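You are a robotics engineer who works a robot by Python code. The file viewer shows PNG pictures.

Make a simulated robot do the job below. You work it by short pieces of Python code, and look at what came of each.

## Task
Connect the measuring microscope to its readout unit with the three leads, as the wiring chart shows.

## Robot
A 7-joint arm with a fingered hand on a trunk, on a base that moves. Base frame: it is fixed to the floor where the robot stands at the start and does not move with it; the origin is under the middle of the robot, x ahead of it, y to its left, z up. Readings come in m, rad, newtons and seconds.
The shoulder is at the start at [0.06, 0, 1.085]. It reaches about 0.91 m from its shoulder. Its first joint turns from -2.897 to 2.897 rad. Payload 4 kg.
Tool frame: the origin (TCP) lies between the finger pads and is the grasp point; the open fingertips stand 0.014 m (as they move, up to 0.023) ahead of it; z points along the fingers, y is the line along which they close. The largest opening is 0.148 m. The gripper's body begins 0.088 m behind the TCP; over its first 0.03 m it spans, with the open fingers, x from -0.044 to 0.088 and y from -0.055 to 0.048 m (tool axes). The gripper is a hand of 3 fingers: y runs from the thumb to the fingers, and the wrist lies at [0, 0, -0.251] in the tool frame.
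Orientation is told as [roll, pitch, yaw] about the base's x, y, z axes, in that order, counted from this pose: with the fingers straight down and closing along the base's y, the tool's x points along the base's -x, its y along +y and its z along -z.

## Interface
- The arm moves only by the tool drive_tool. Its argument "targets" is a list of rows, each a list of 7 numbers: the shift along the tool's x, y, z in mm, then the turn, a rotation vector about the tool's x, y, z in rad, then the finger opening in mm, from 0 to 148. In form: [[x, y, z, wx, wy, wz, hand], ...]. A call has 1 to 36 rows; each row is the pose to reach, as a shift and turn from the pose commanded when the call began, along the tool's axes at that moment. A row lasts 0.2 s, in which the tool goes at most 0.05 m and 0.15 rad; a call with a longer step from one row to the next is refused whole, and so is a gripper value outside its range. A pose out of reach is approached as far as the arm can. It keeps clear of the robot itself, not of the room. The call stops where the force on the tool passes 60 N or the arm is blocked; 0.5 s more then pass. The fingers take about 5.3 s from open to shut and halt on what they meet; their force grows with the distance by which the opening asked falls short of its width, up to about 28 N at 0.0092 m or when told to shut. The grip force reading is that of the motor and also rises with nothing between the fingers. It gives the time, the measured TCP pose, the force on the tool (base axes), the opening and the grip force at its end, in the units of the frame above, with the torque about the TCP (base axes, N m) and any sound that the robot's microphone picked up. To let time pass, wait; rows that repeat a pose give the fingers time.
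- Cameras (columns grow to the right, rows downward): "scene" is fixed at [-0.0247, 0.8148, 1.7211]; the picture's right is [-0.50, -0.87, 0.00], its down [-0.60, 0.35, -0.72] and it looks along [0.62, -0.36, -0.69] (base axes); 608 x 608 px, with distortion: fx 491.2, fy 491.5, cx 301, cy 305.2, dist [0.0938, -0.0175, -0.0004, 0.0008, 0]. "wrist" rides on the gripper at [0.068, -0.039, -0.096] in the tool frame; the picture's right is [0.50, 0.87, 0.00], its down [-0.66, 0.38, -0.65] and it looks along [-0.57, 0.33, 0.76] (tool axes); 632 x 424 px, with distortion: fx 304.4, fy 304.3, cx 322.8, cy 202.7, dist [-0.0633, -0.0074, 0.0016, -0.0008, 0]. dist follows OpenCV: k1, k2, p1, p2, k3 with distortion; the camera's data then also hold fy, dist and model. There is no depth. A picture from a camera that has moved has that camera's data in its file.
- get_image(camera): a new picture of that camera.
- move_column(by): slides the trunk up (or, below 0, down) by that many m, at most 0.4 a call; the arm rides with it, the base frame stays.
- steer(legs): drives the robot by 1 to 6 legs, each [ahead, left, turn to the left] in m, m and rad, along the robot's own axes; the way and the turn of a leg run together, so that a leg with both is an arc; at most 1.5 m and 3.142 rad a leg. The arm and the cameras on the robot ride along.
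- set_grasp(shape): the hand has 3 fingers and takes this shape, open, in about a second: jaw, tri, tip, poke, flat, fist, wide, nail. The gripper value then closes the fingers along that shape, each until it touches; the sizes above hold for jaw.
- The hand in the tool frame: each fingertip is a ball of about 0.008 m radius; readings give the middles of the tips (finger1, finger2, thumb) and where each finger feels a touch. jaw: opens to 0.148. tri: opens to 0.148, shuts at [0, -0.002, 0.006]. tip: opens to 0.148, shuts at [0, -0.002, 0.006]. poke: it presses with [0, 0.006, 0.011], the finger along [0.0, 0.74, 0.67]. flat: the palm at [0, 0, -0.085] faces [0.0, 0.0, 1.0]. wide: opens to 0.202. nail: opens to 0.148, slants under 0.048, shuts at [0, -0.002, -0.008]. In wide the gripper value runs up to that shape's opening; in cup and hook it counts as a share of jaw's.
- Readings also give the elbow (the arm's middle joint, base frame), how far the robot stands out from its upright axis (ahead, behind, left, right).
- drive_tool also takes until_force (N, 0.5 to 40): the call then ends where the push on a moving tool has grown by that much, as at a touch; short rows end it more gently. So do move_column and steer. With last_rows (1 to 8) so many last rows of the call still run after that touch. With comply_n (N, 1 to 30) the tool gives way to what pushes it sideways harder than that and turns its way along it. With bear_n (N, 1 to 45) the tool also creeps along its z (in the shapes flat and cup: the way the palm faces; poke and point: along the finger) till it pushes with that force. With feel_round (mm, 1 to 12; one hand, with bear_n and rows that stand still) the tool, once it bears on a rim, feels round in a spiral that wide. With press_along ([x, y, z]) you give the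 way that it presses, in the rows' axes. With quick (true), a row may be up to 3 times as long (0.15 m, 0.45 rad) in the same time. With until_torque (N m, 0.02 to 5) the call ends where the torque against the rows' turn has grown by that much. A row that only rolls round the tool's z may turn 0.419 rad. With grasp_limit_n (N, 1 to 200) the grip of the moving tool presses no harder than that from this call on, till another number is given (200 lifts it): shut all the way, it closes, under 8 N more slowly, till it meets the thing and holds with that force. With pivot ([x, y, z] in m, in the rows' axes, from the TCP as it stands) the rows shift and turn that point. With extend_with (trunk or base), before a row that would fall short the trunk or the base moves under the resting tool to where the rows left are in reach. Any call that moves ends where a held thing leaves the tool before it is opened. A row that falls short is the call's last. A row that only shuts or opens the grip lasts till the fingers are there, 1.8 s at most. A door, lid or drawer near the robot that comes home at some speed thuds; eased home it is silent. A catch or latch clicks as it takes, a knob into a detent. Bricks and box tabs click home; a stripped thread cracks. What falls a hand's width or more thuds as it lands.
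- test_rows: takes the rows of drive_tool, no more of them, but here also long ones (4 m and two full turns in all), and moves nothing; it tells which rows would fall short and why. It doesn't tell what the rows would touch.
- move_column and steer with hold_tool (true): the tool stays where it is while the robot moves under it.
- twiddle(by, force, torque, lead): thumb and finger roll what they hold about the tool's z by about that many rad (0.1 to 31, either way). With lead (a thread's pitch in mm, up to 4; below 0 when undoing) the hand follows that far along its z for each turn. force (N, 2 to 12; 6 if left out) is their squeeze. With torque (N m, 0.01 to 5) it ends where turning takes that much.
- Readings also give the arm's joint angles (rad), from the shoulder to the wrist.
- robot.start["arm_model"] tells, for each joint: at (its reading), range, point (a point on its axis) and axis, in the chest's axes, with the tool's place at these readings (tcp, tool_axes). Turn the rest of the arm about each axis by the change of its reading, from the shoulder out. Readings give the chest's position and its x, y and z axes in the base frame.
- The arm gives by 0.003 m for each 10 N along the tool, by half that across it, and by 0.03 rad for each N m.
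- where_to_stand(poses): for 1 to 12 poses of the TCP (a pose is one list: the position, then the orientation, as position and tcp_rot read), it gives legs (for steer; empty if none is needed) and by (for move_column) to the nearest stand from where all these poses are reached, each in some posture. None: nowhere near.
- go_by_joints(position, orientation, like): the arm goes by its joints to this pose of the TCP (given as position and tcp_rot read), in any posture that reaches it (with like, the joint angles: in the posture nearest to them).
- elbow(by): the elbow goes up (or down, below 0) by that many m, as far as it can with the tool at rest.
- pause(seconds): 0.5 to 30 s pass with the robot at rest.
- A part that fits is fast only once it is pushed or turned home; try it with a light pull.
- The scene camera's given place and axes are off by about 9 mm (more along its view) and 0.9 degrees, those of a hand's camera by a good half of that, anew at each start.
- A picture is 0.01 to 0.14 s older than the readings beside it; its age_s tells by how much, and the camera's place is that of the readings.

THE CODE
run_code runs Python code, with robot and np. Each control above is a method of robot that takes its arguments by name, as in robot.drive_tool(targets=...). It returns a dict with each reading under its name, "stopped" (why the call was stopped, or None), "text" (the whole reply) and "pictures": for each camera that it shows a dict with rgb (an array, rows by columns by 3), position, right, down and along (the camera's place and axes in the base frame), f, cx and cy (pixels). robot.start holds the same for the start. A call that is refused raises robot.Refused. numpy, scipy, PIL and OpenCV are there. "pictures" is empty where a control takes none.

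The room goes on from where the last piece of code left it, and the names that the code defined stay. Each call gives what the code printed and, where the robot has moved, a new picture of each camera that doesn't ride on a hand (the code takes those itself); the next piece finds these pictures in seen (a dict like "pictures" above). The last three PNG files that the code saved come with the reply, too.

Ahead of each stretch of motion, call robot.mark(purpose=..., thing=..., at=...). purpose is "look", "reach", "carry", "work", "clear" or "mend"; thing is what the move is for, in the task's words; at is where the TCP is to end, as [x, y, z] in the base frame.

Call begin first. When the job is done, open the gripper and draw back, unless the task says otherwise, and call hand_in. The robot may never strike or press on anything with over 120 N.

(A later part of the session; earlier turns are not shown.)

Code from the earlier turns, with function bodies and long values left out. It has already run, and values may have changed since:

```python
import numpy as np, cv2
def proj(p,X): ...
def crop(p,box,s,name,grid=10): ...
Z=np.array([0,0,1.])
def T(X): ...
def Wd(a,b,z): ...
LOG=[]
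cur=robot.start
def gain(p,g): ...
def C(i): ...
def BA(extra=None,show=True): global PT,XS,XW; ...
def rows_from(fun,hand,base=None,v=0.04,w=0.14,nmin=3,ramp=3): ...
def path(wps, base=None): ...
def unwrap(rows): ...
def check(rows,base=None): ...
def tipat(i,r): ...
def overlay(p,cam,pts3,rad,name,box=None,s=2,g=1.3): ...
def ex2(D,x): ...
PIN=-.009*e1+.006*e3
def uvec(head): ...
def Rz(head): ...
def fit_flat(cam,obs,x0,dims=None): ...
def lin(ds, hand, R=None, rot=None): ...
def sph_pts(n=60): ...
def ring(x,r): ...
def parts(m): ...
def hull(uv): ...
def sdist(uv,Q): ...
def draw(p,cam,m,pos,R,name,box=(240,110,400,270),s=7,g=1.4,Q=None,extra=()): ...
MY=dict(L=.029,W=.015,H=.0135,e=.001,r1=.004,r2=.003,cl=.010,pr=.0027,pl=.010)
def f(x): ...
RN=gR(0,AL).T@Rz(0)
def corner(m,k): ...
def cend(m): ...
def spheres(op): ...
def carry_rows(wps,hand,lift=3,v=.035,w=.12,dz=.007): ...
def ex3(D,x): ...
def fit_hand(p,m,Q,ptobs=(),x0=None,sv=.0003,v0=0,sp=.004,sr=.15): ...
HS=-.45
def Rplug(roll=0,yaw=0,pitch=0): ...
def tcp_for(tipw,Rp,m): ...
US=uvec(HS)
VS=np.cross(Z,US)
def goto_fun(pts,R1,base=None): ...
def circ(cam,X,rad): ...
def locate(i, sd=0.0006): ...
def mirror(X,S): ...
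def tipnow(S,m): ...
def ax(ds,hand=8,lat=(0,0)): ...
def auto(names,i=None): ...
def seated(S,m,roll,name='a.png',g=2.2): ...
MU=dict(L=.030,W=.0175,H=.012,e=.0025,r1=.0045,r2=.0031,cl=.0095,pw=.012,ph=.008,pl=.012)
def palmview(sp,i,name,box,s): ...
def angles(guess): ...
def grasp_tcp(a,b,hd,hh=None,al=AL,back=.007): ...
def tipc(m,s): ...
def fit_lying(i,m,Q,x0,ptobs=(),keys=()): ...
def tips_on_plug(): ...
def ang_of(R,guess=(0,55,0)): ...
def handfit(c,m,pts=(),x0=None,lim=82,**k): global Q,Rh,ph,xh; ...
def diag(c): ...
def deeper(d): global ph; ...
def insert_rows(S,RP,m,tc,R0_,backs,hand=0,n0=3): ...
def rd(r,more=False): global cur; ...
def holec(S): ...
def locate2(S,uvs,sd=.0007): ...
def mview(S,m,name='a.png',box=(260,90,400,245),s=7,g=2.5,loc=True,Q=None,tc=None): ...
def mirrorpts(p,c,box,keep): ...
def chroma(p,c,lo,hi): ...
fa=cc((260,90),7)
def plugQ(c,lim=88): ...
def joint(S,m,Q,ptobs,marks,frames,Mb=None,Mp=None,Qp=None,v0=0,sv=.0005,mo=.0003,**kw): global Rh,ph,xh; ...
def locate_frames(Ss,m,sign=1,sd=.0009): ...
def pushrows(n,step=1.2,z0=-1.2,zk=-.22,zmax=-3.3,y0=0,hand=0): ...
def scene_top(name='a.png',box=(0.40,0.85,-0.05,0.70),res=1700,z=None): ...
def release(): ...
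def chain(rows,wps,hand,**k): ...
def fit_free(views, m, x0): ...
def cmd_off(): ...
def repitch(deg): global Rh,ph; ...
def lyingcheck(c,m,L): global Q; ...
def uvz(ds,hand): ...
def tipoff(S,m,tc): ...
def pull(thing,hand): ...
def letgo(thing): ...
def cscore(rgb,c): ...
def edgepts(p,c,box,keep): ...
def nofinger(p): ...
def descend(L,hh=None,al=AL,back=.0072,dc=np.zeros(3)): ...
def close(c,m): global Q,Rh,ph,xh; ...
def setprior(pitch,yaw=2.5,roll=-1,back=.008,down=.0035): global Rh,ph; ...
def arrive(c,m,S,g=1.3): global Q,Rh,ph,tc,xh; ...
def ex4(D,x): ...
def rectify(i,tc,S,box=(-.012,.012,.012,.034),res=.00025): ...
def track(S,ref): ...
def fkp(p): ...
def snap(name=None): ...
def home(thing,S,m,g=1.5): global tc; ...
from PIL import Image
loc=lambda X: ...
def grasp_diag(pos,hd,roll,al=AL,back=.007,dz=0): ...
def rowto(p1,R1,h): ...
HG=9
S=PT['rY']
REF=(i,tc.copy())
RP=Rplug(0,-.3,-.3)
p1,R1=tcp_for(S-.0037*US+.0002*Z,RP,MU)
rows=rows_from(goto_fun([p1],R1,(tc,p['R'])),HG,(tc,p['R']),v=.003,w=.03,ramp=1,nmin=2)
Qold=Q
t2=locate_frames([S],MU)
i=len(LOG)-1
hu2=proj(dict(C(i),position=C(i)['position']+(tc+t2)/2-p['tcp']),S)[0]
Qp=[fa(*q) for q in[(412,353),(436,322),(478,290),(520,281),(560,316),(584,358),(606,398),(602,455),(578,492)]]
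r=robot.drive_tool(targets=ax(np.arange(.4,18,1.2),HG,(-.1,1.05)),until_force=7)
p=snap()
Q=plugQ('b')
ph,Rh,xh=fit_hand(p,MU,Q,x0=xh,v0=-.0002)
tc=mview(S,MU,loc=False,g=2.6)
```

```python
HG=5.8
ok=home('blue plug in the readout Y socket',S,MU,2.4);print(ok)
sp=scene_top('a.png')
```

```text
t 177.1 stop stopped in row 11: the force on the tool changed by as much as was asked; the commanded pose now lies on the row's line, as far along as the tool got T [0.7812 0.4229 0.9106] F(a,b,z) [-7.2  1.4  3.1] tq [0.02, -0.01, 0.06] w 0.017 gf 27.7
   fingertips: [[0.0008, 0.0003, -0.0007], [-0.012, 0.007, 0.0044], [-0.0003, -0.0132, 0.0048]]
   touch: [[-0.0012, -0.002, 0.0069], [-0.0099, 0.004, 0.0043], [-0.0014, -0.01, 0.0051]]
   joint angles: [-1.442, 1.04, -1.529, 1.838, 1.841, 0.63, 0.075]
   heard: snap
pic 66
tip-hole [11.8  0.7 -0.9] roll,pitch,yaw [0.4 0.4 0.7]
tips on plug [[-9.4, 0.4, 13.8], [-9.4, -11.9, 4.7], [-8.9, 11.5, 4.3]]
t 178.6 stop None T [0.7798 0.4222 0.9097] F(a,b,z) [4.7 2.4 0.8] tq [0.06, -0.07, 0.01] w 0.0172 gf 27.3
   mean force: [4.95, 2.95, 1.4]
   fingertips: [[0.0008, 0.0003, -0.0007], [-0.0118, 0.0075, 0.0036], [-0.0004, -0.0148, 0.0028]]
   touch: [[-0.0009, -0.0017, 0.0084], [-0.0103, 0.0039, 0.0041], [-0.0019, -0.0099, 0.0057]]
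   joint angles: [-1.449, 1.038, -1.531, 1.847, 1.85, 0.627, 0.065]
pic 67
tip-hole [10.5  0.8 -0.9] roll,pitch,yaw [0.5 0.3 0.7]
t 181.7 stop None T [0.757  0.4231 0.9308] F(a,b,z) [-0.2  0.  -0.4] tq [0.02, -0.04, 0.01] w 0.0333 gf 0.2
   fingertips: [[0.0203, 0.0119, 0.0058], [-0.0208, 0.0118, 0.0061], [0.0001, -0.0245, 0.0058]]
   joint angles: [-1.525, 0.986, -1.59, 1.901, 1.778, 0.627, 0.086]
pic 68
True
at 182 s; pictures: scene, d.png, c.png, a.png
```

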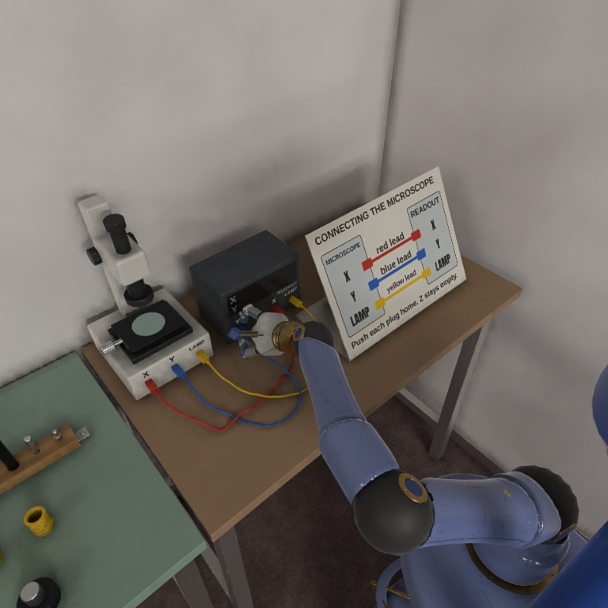

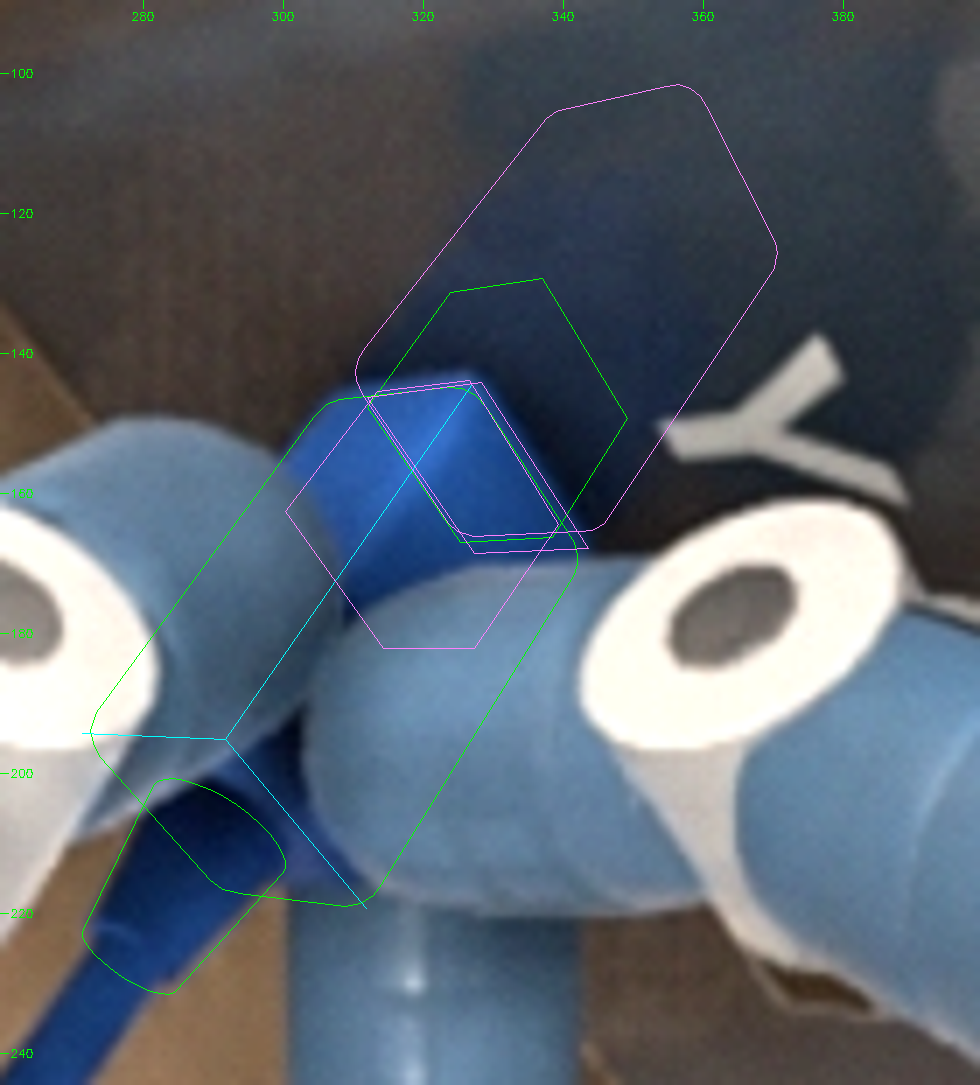

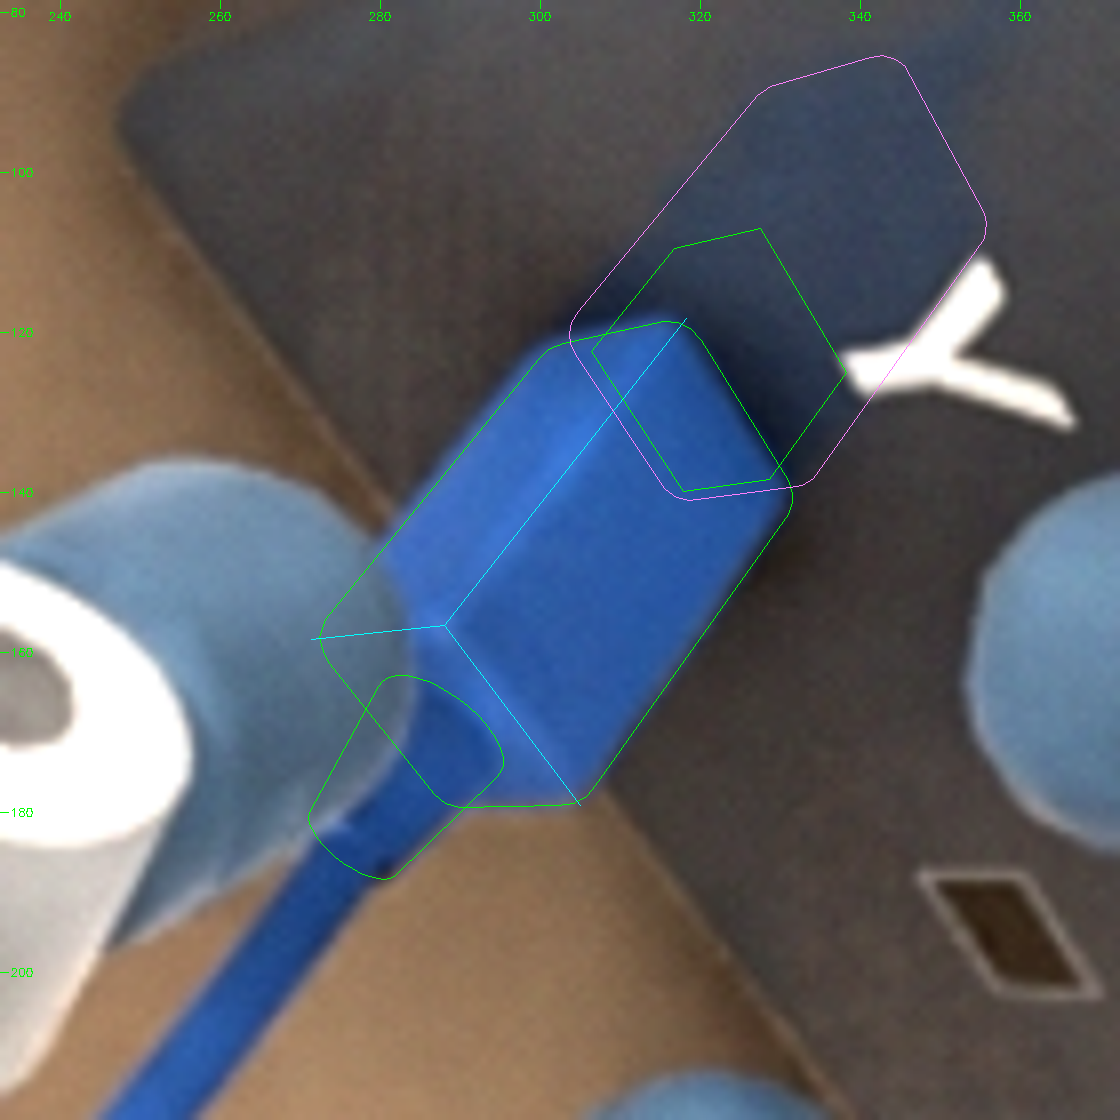

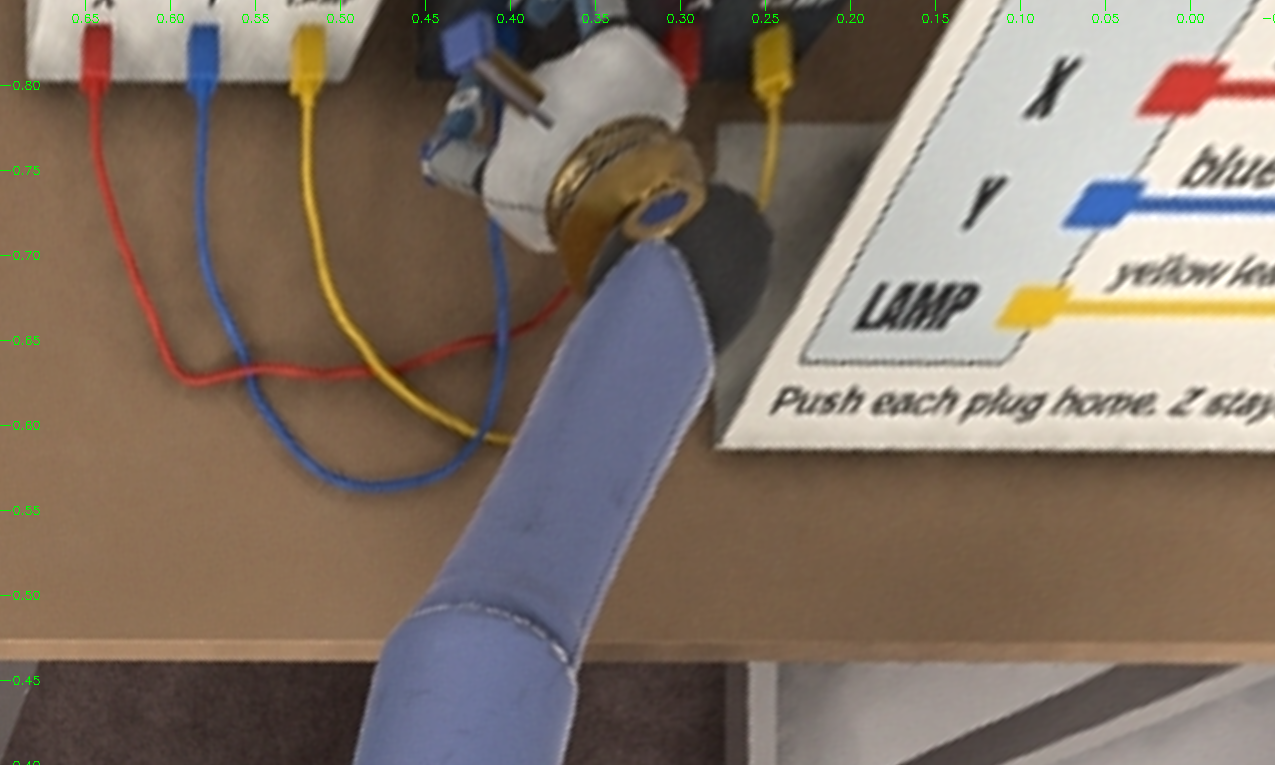

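```python
def seat_tile(i,S,m,roll,g=1.8,h=None):
    Rp_=Rplug(roll,0,0);pp_=S-m['L']/2*US;cam=C(i);u,v=proj(cam,pp_)[0].astype(int);h=h or int(.028*304/((pp_-cam['position'])@cam['along']))
    box=(u-h,v-h,u+h,v+h);s=max(1,450//(2*h)+1)
    draw(LOG[i],cam,m,pp_,Rp_,'/tmp/t.jpg',box=box,s=s,g=g);a=np.array(Image.open('/tmp/t.jpg').resize((420,420)))
    b=np.array(Image.fromarray(gain(LOG[i],g)['rgb']).crop(box).resize((420,420),Image.BICUBIC));return np.vstack([a,b])
Image.fromarray(np.hstack([seat_tile(12,PT['rLamp'],MY,47),seat_tile(49,PT['rLamp'],MY,47),seat_tile(38,PT['mL'],MY,0,1.3)])).save('a.png')
crop(gain(LOG[-1],1.6),(0,0,632,424),2,'b.png',50)
crop(gain(LOG[25],1.8),(250,120,430,300),6,'c.png',50)
```

```text
at 182 s; pictures: a.png, b.png, c.png
```

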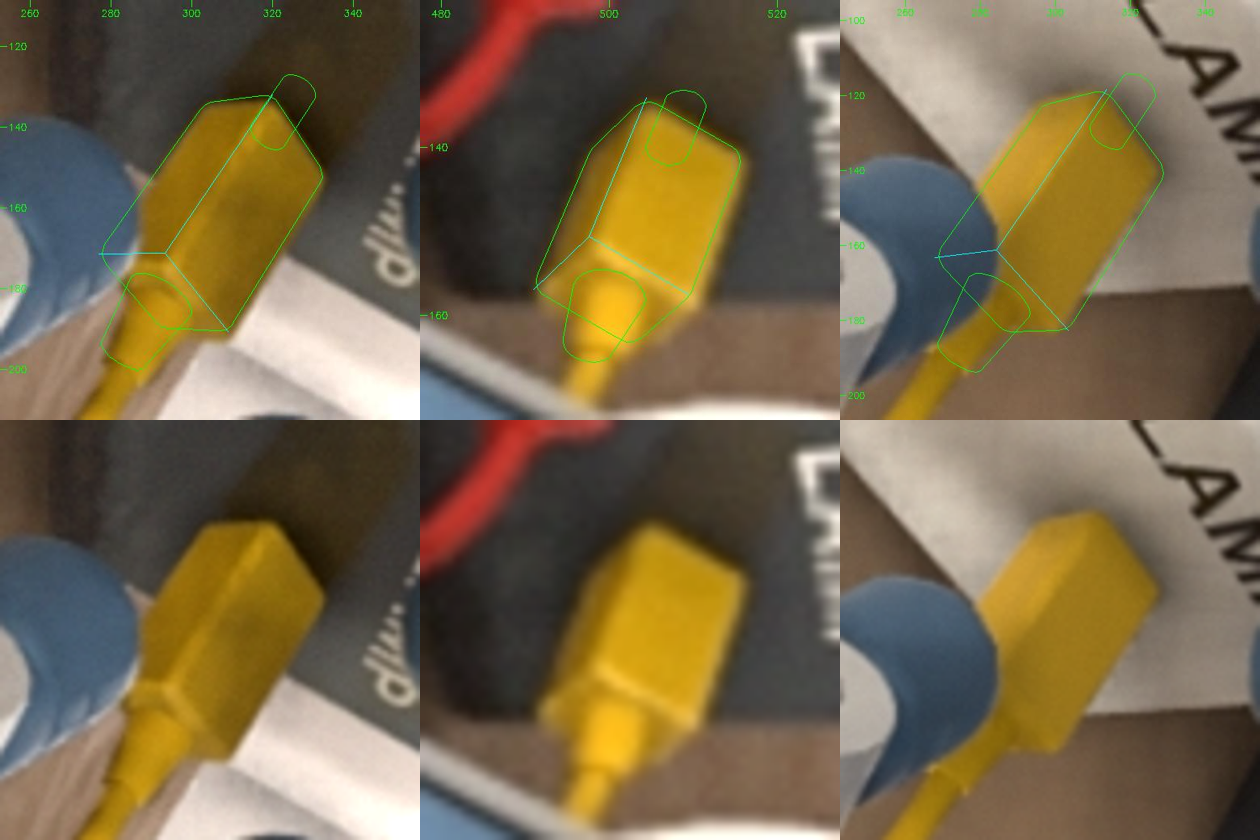

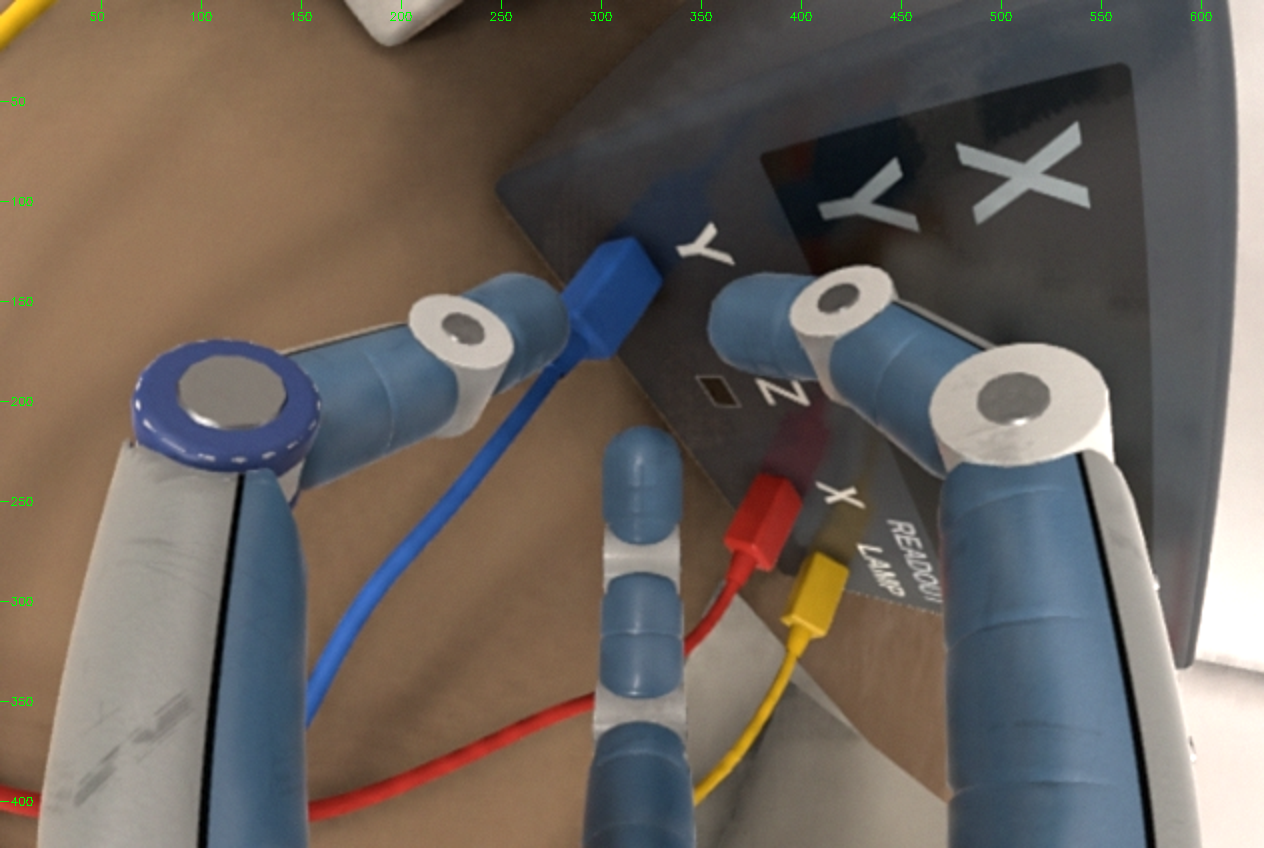

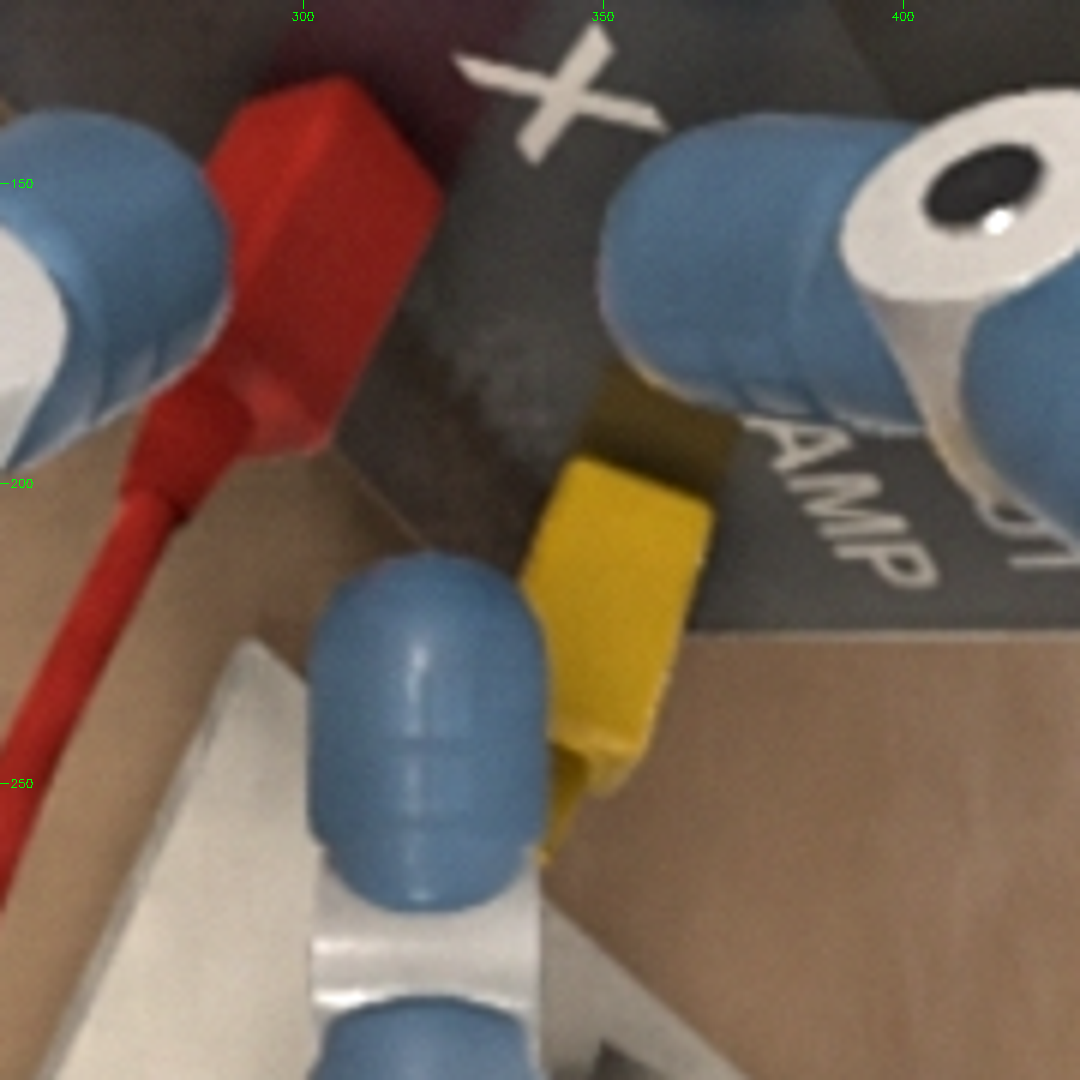

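```python
def gapfit(S,m,c,roll,ids):
    V=[];pp_=S-m['L']/2*US;Rp_=Rplug(roll,0,0)
    for i in ids:
        cam=C(i);o=proj(cam,parts(m)[0]@Rp_.T+pp_);k=nofinger(LOG[i]);cn=proj(cam,parts(m)[1]@Rp_.T+pp_)
        box=(*(o.min(0)-8).astype(int),*(o.max(0)+8).astype(int));Qi=edgepts(LOG[i],c,box,k)
        Qi=Qi[(abs(sdist(o,Qi))<3.5)&(sdist(cn,Qi)>3)];V.append((cam,Qi,[]))
    pos,R,x=fit_free(V,m,[*T(pp_),HS,0,-roll]);d=pos+R[:,0]*m['L']/2-S;print('  front face - socket (u,v,z) mm',np.round([d@US*1000,d@VS*1000,d[2]*1000],1))
gapfit(PT['rLamp'],MY,'y',47,(12,25,49,68));gapfit(PT['rLamp'],MY,'y',47,(49,68));gapfit(PT['rX'],MU,'r',0,(25,49,68));gapfit(PT['rX'],MU,'r',0,(49,68));gapfit(PT['mL'],MY,'y',0,(38,48,50,53))
```

```text
free [0.7895 0.2662 0.8984] head,pitch,roll [  2.9   0.  -46.3] bias -0.4 low 28.8 cost 116.1 257
  front face - socket (u,v,z) mm [-0.1  1.1  0.8]
free [0.7888 0.2666 0.8985] head,pitch,roll [ -2.8   1.5 -56.4] bias -0.2 low 28.6 cost 33.3 111
  front face - socket (u,v,z) mm [-0.9 -0.   0.5]
free [0.791  0.3182 0.8968] head,pitch,roll [ 0.1 -2.1 -0.1] bias 0.2 low 29.4 cost 92.7 195
  front face - socket (u,v,z) mm [ 0.9  0.2 -0.5]
free [0.7893 0.3199 0.8978] head,pitch,roll [-3.9  0.8  2. ] bias 0.1 low 30.4 cost 45.6 122
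  front face - socket (u,v,z) mm [-0.8  0.9 -0.3]
free [0.7901 0.5296 0.8971] head,pitch,roll [-0.2 -1.2  0.1] bias -0.3 low 29.8 cost 109.5 250
  front face - socket (u,v,z) mm [-0.4  0.6 -0.3]
at 182 s; pictures: none, as the robot has not moved
```

```python
an=angles([0,56,0]);end=[.60,.425,1.03]
rows=unwrap(rows_from(path([[0,0,0,*an],[*end,*an]]),lambda s:33+max(0,s-.25)*50,v=.035,w=.12))
t=robot.test_rows(targets=rows)['text'];print(len(rows),t.split('\n')[0]);assert t.startswith('every') and check(rows)>.01
robot.mark(purpose='clear',thing='microscope, readout unit and leads',at=list(Wd(*end)))
r=robot.drive_tool(targets=rows);rd(r);p=snap()
crop(gain(p,1.4),(0,0,632,424),2,'b.png',0)
sp=scene_top('a.png')
s0=robot.start['pictures']['scene']
Image.fromarray(np.hstack([np.array(Image.fromarray(gain(q,1.3)['rgb']).crop((60,150,480,500)).resize((756,630),Image.LANCZOS)) for q in(s0,sp)])).save('c.png')
```

```text
8 every row is in reach
clearance {'table': (0.0546, 12, 0), 'chart': (0.091, 9, 2), 'readout': (0.0282, 6, 0), 'micro': (0.0666, 20, 0)}
t 184.5 stop None T [0.5982 0.4251 1.0315] F(a,b,z) [ 0.4 -0.2  0.1] tq [0.02, 0.01, 0.04] w 0.0701 gf 0.0
   fingertips: [[0.0373, 0.0209, 0.0065], [-0.0359, 0.021, 0.0071], [-0.0003, -0.0435, 0.0061]]
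   joint angles: [-1.899, 1.206, -2.239, 2.169, 1.504, 1.084, 0.3]
pic 69
at 185 s; pictures: scene, b.png, a.png, c.png
```

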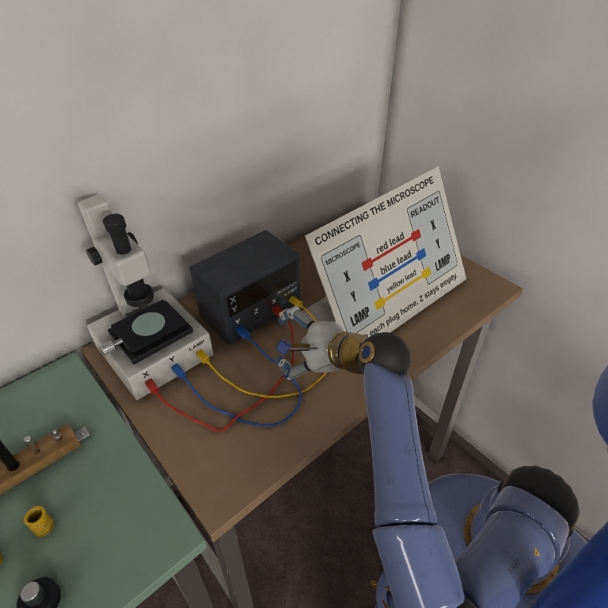

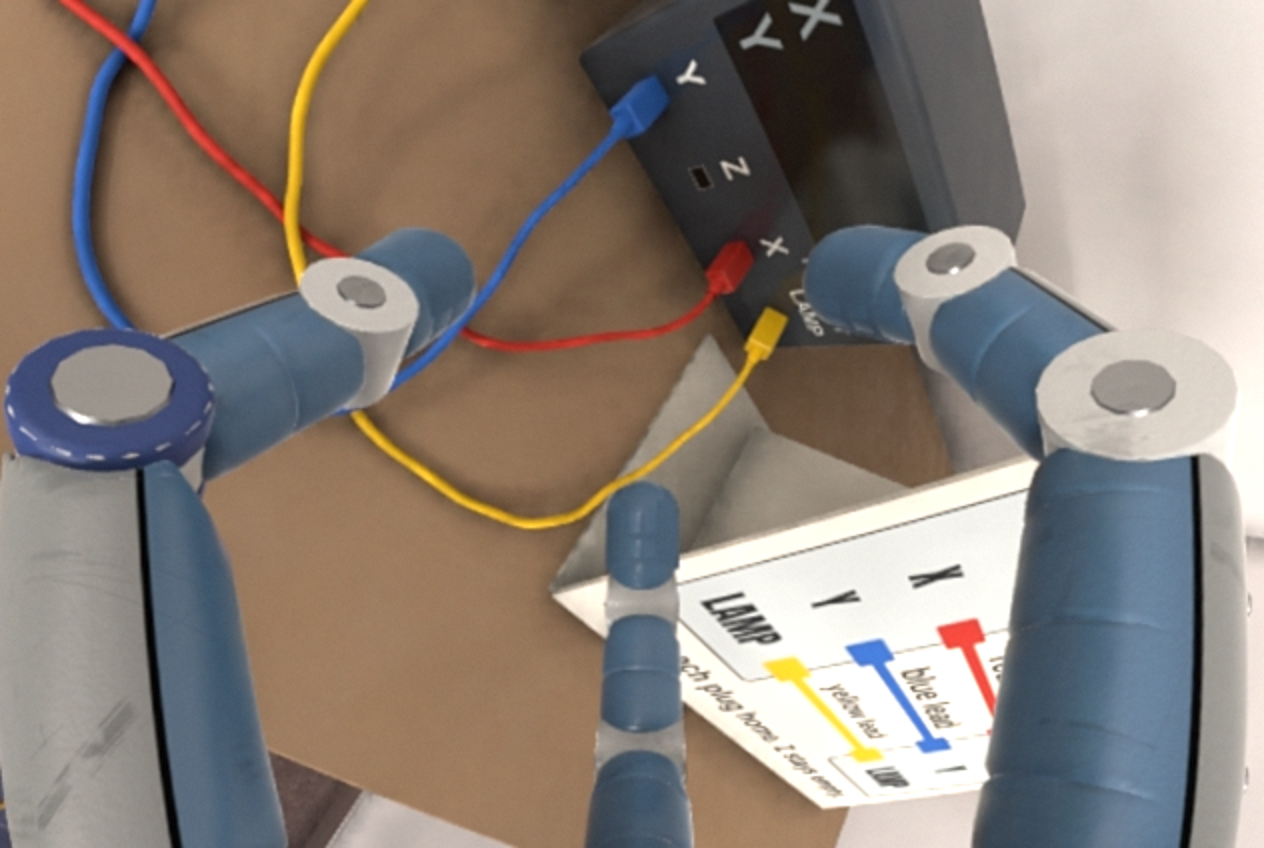

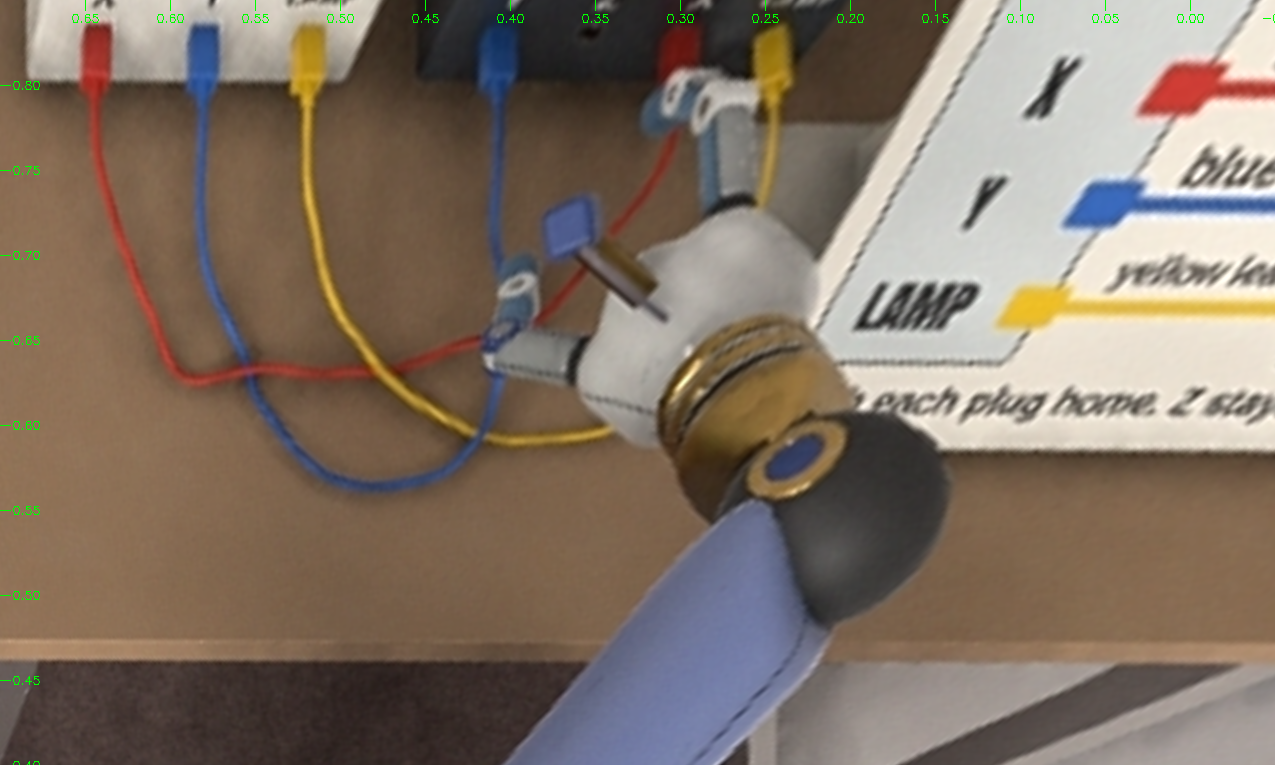

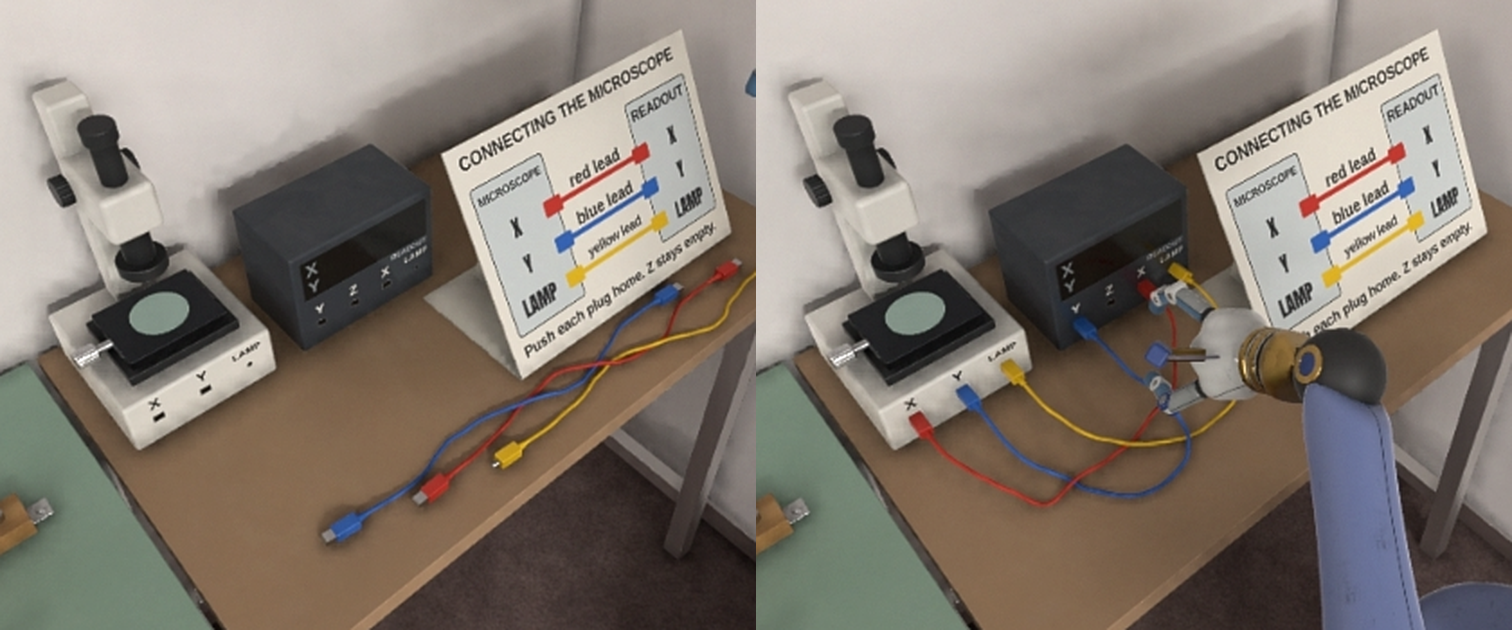

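Request:
hand_in()

```text
Handed in.
```

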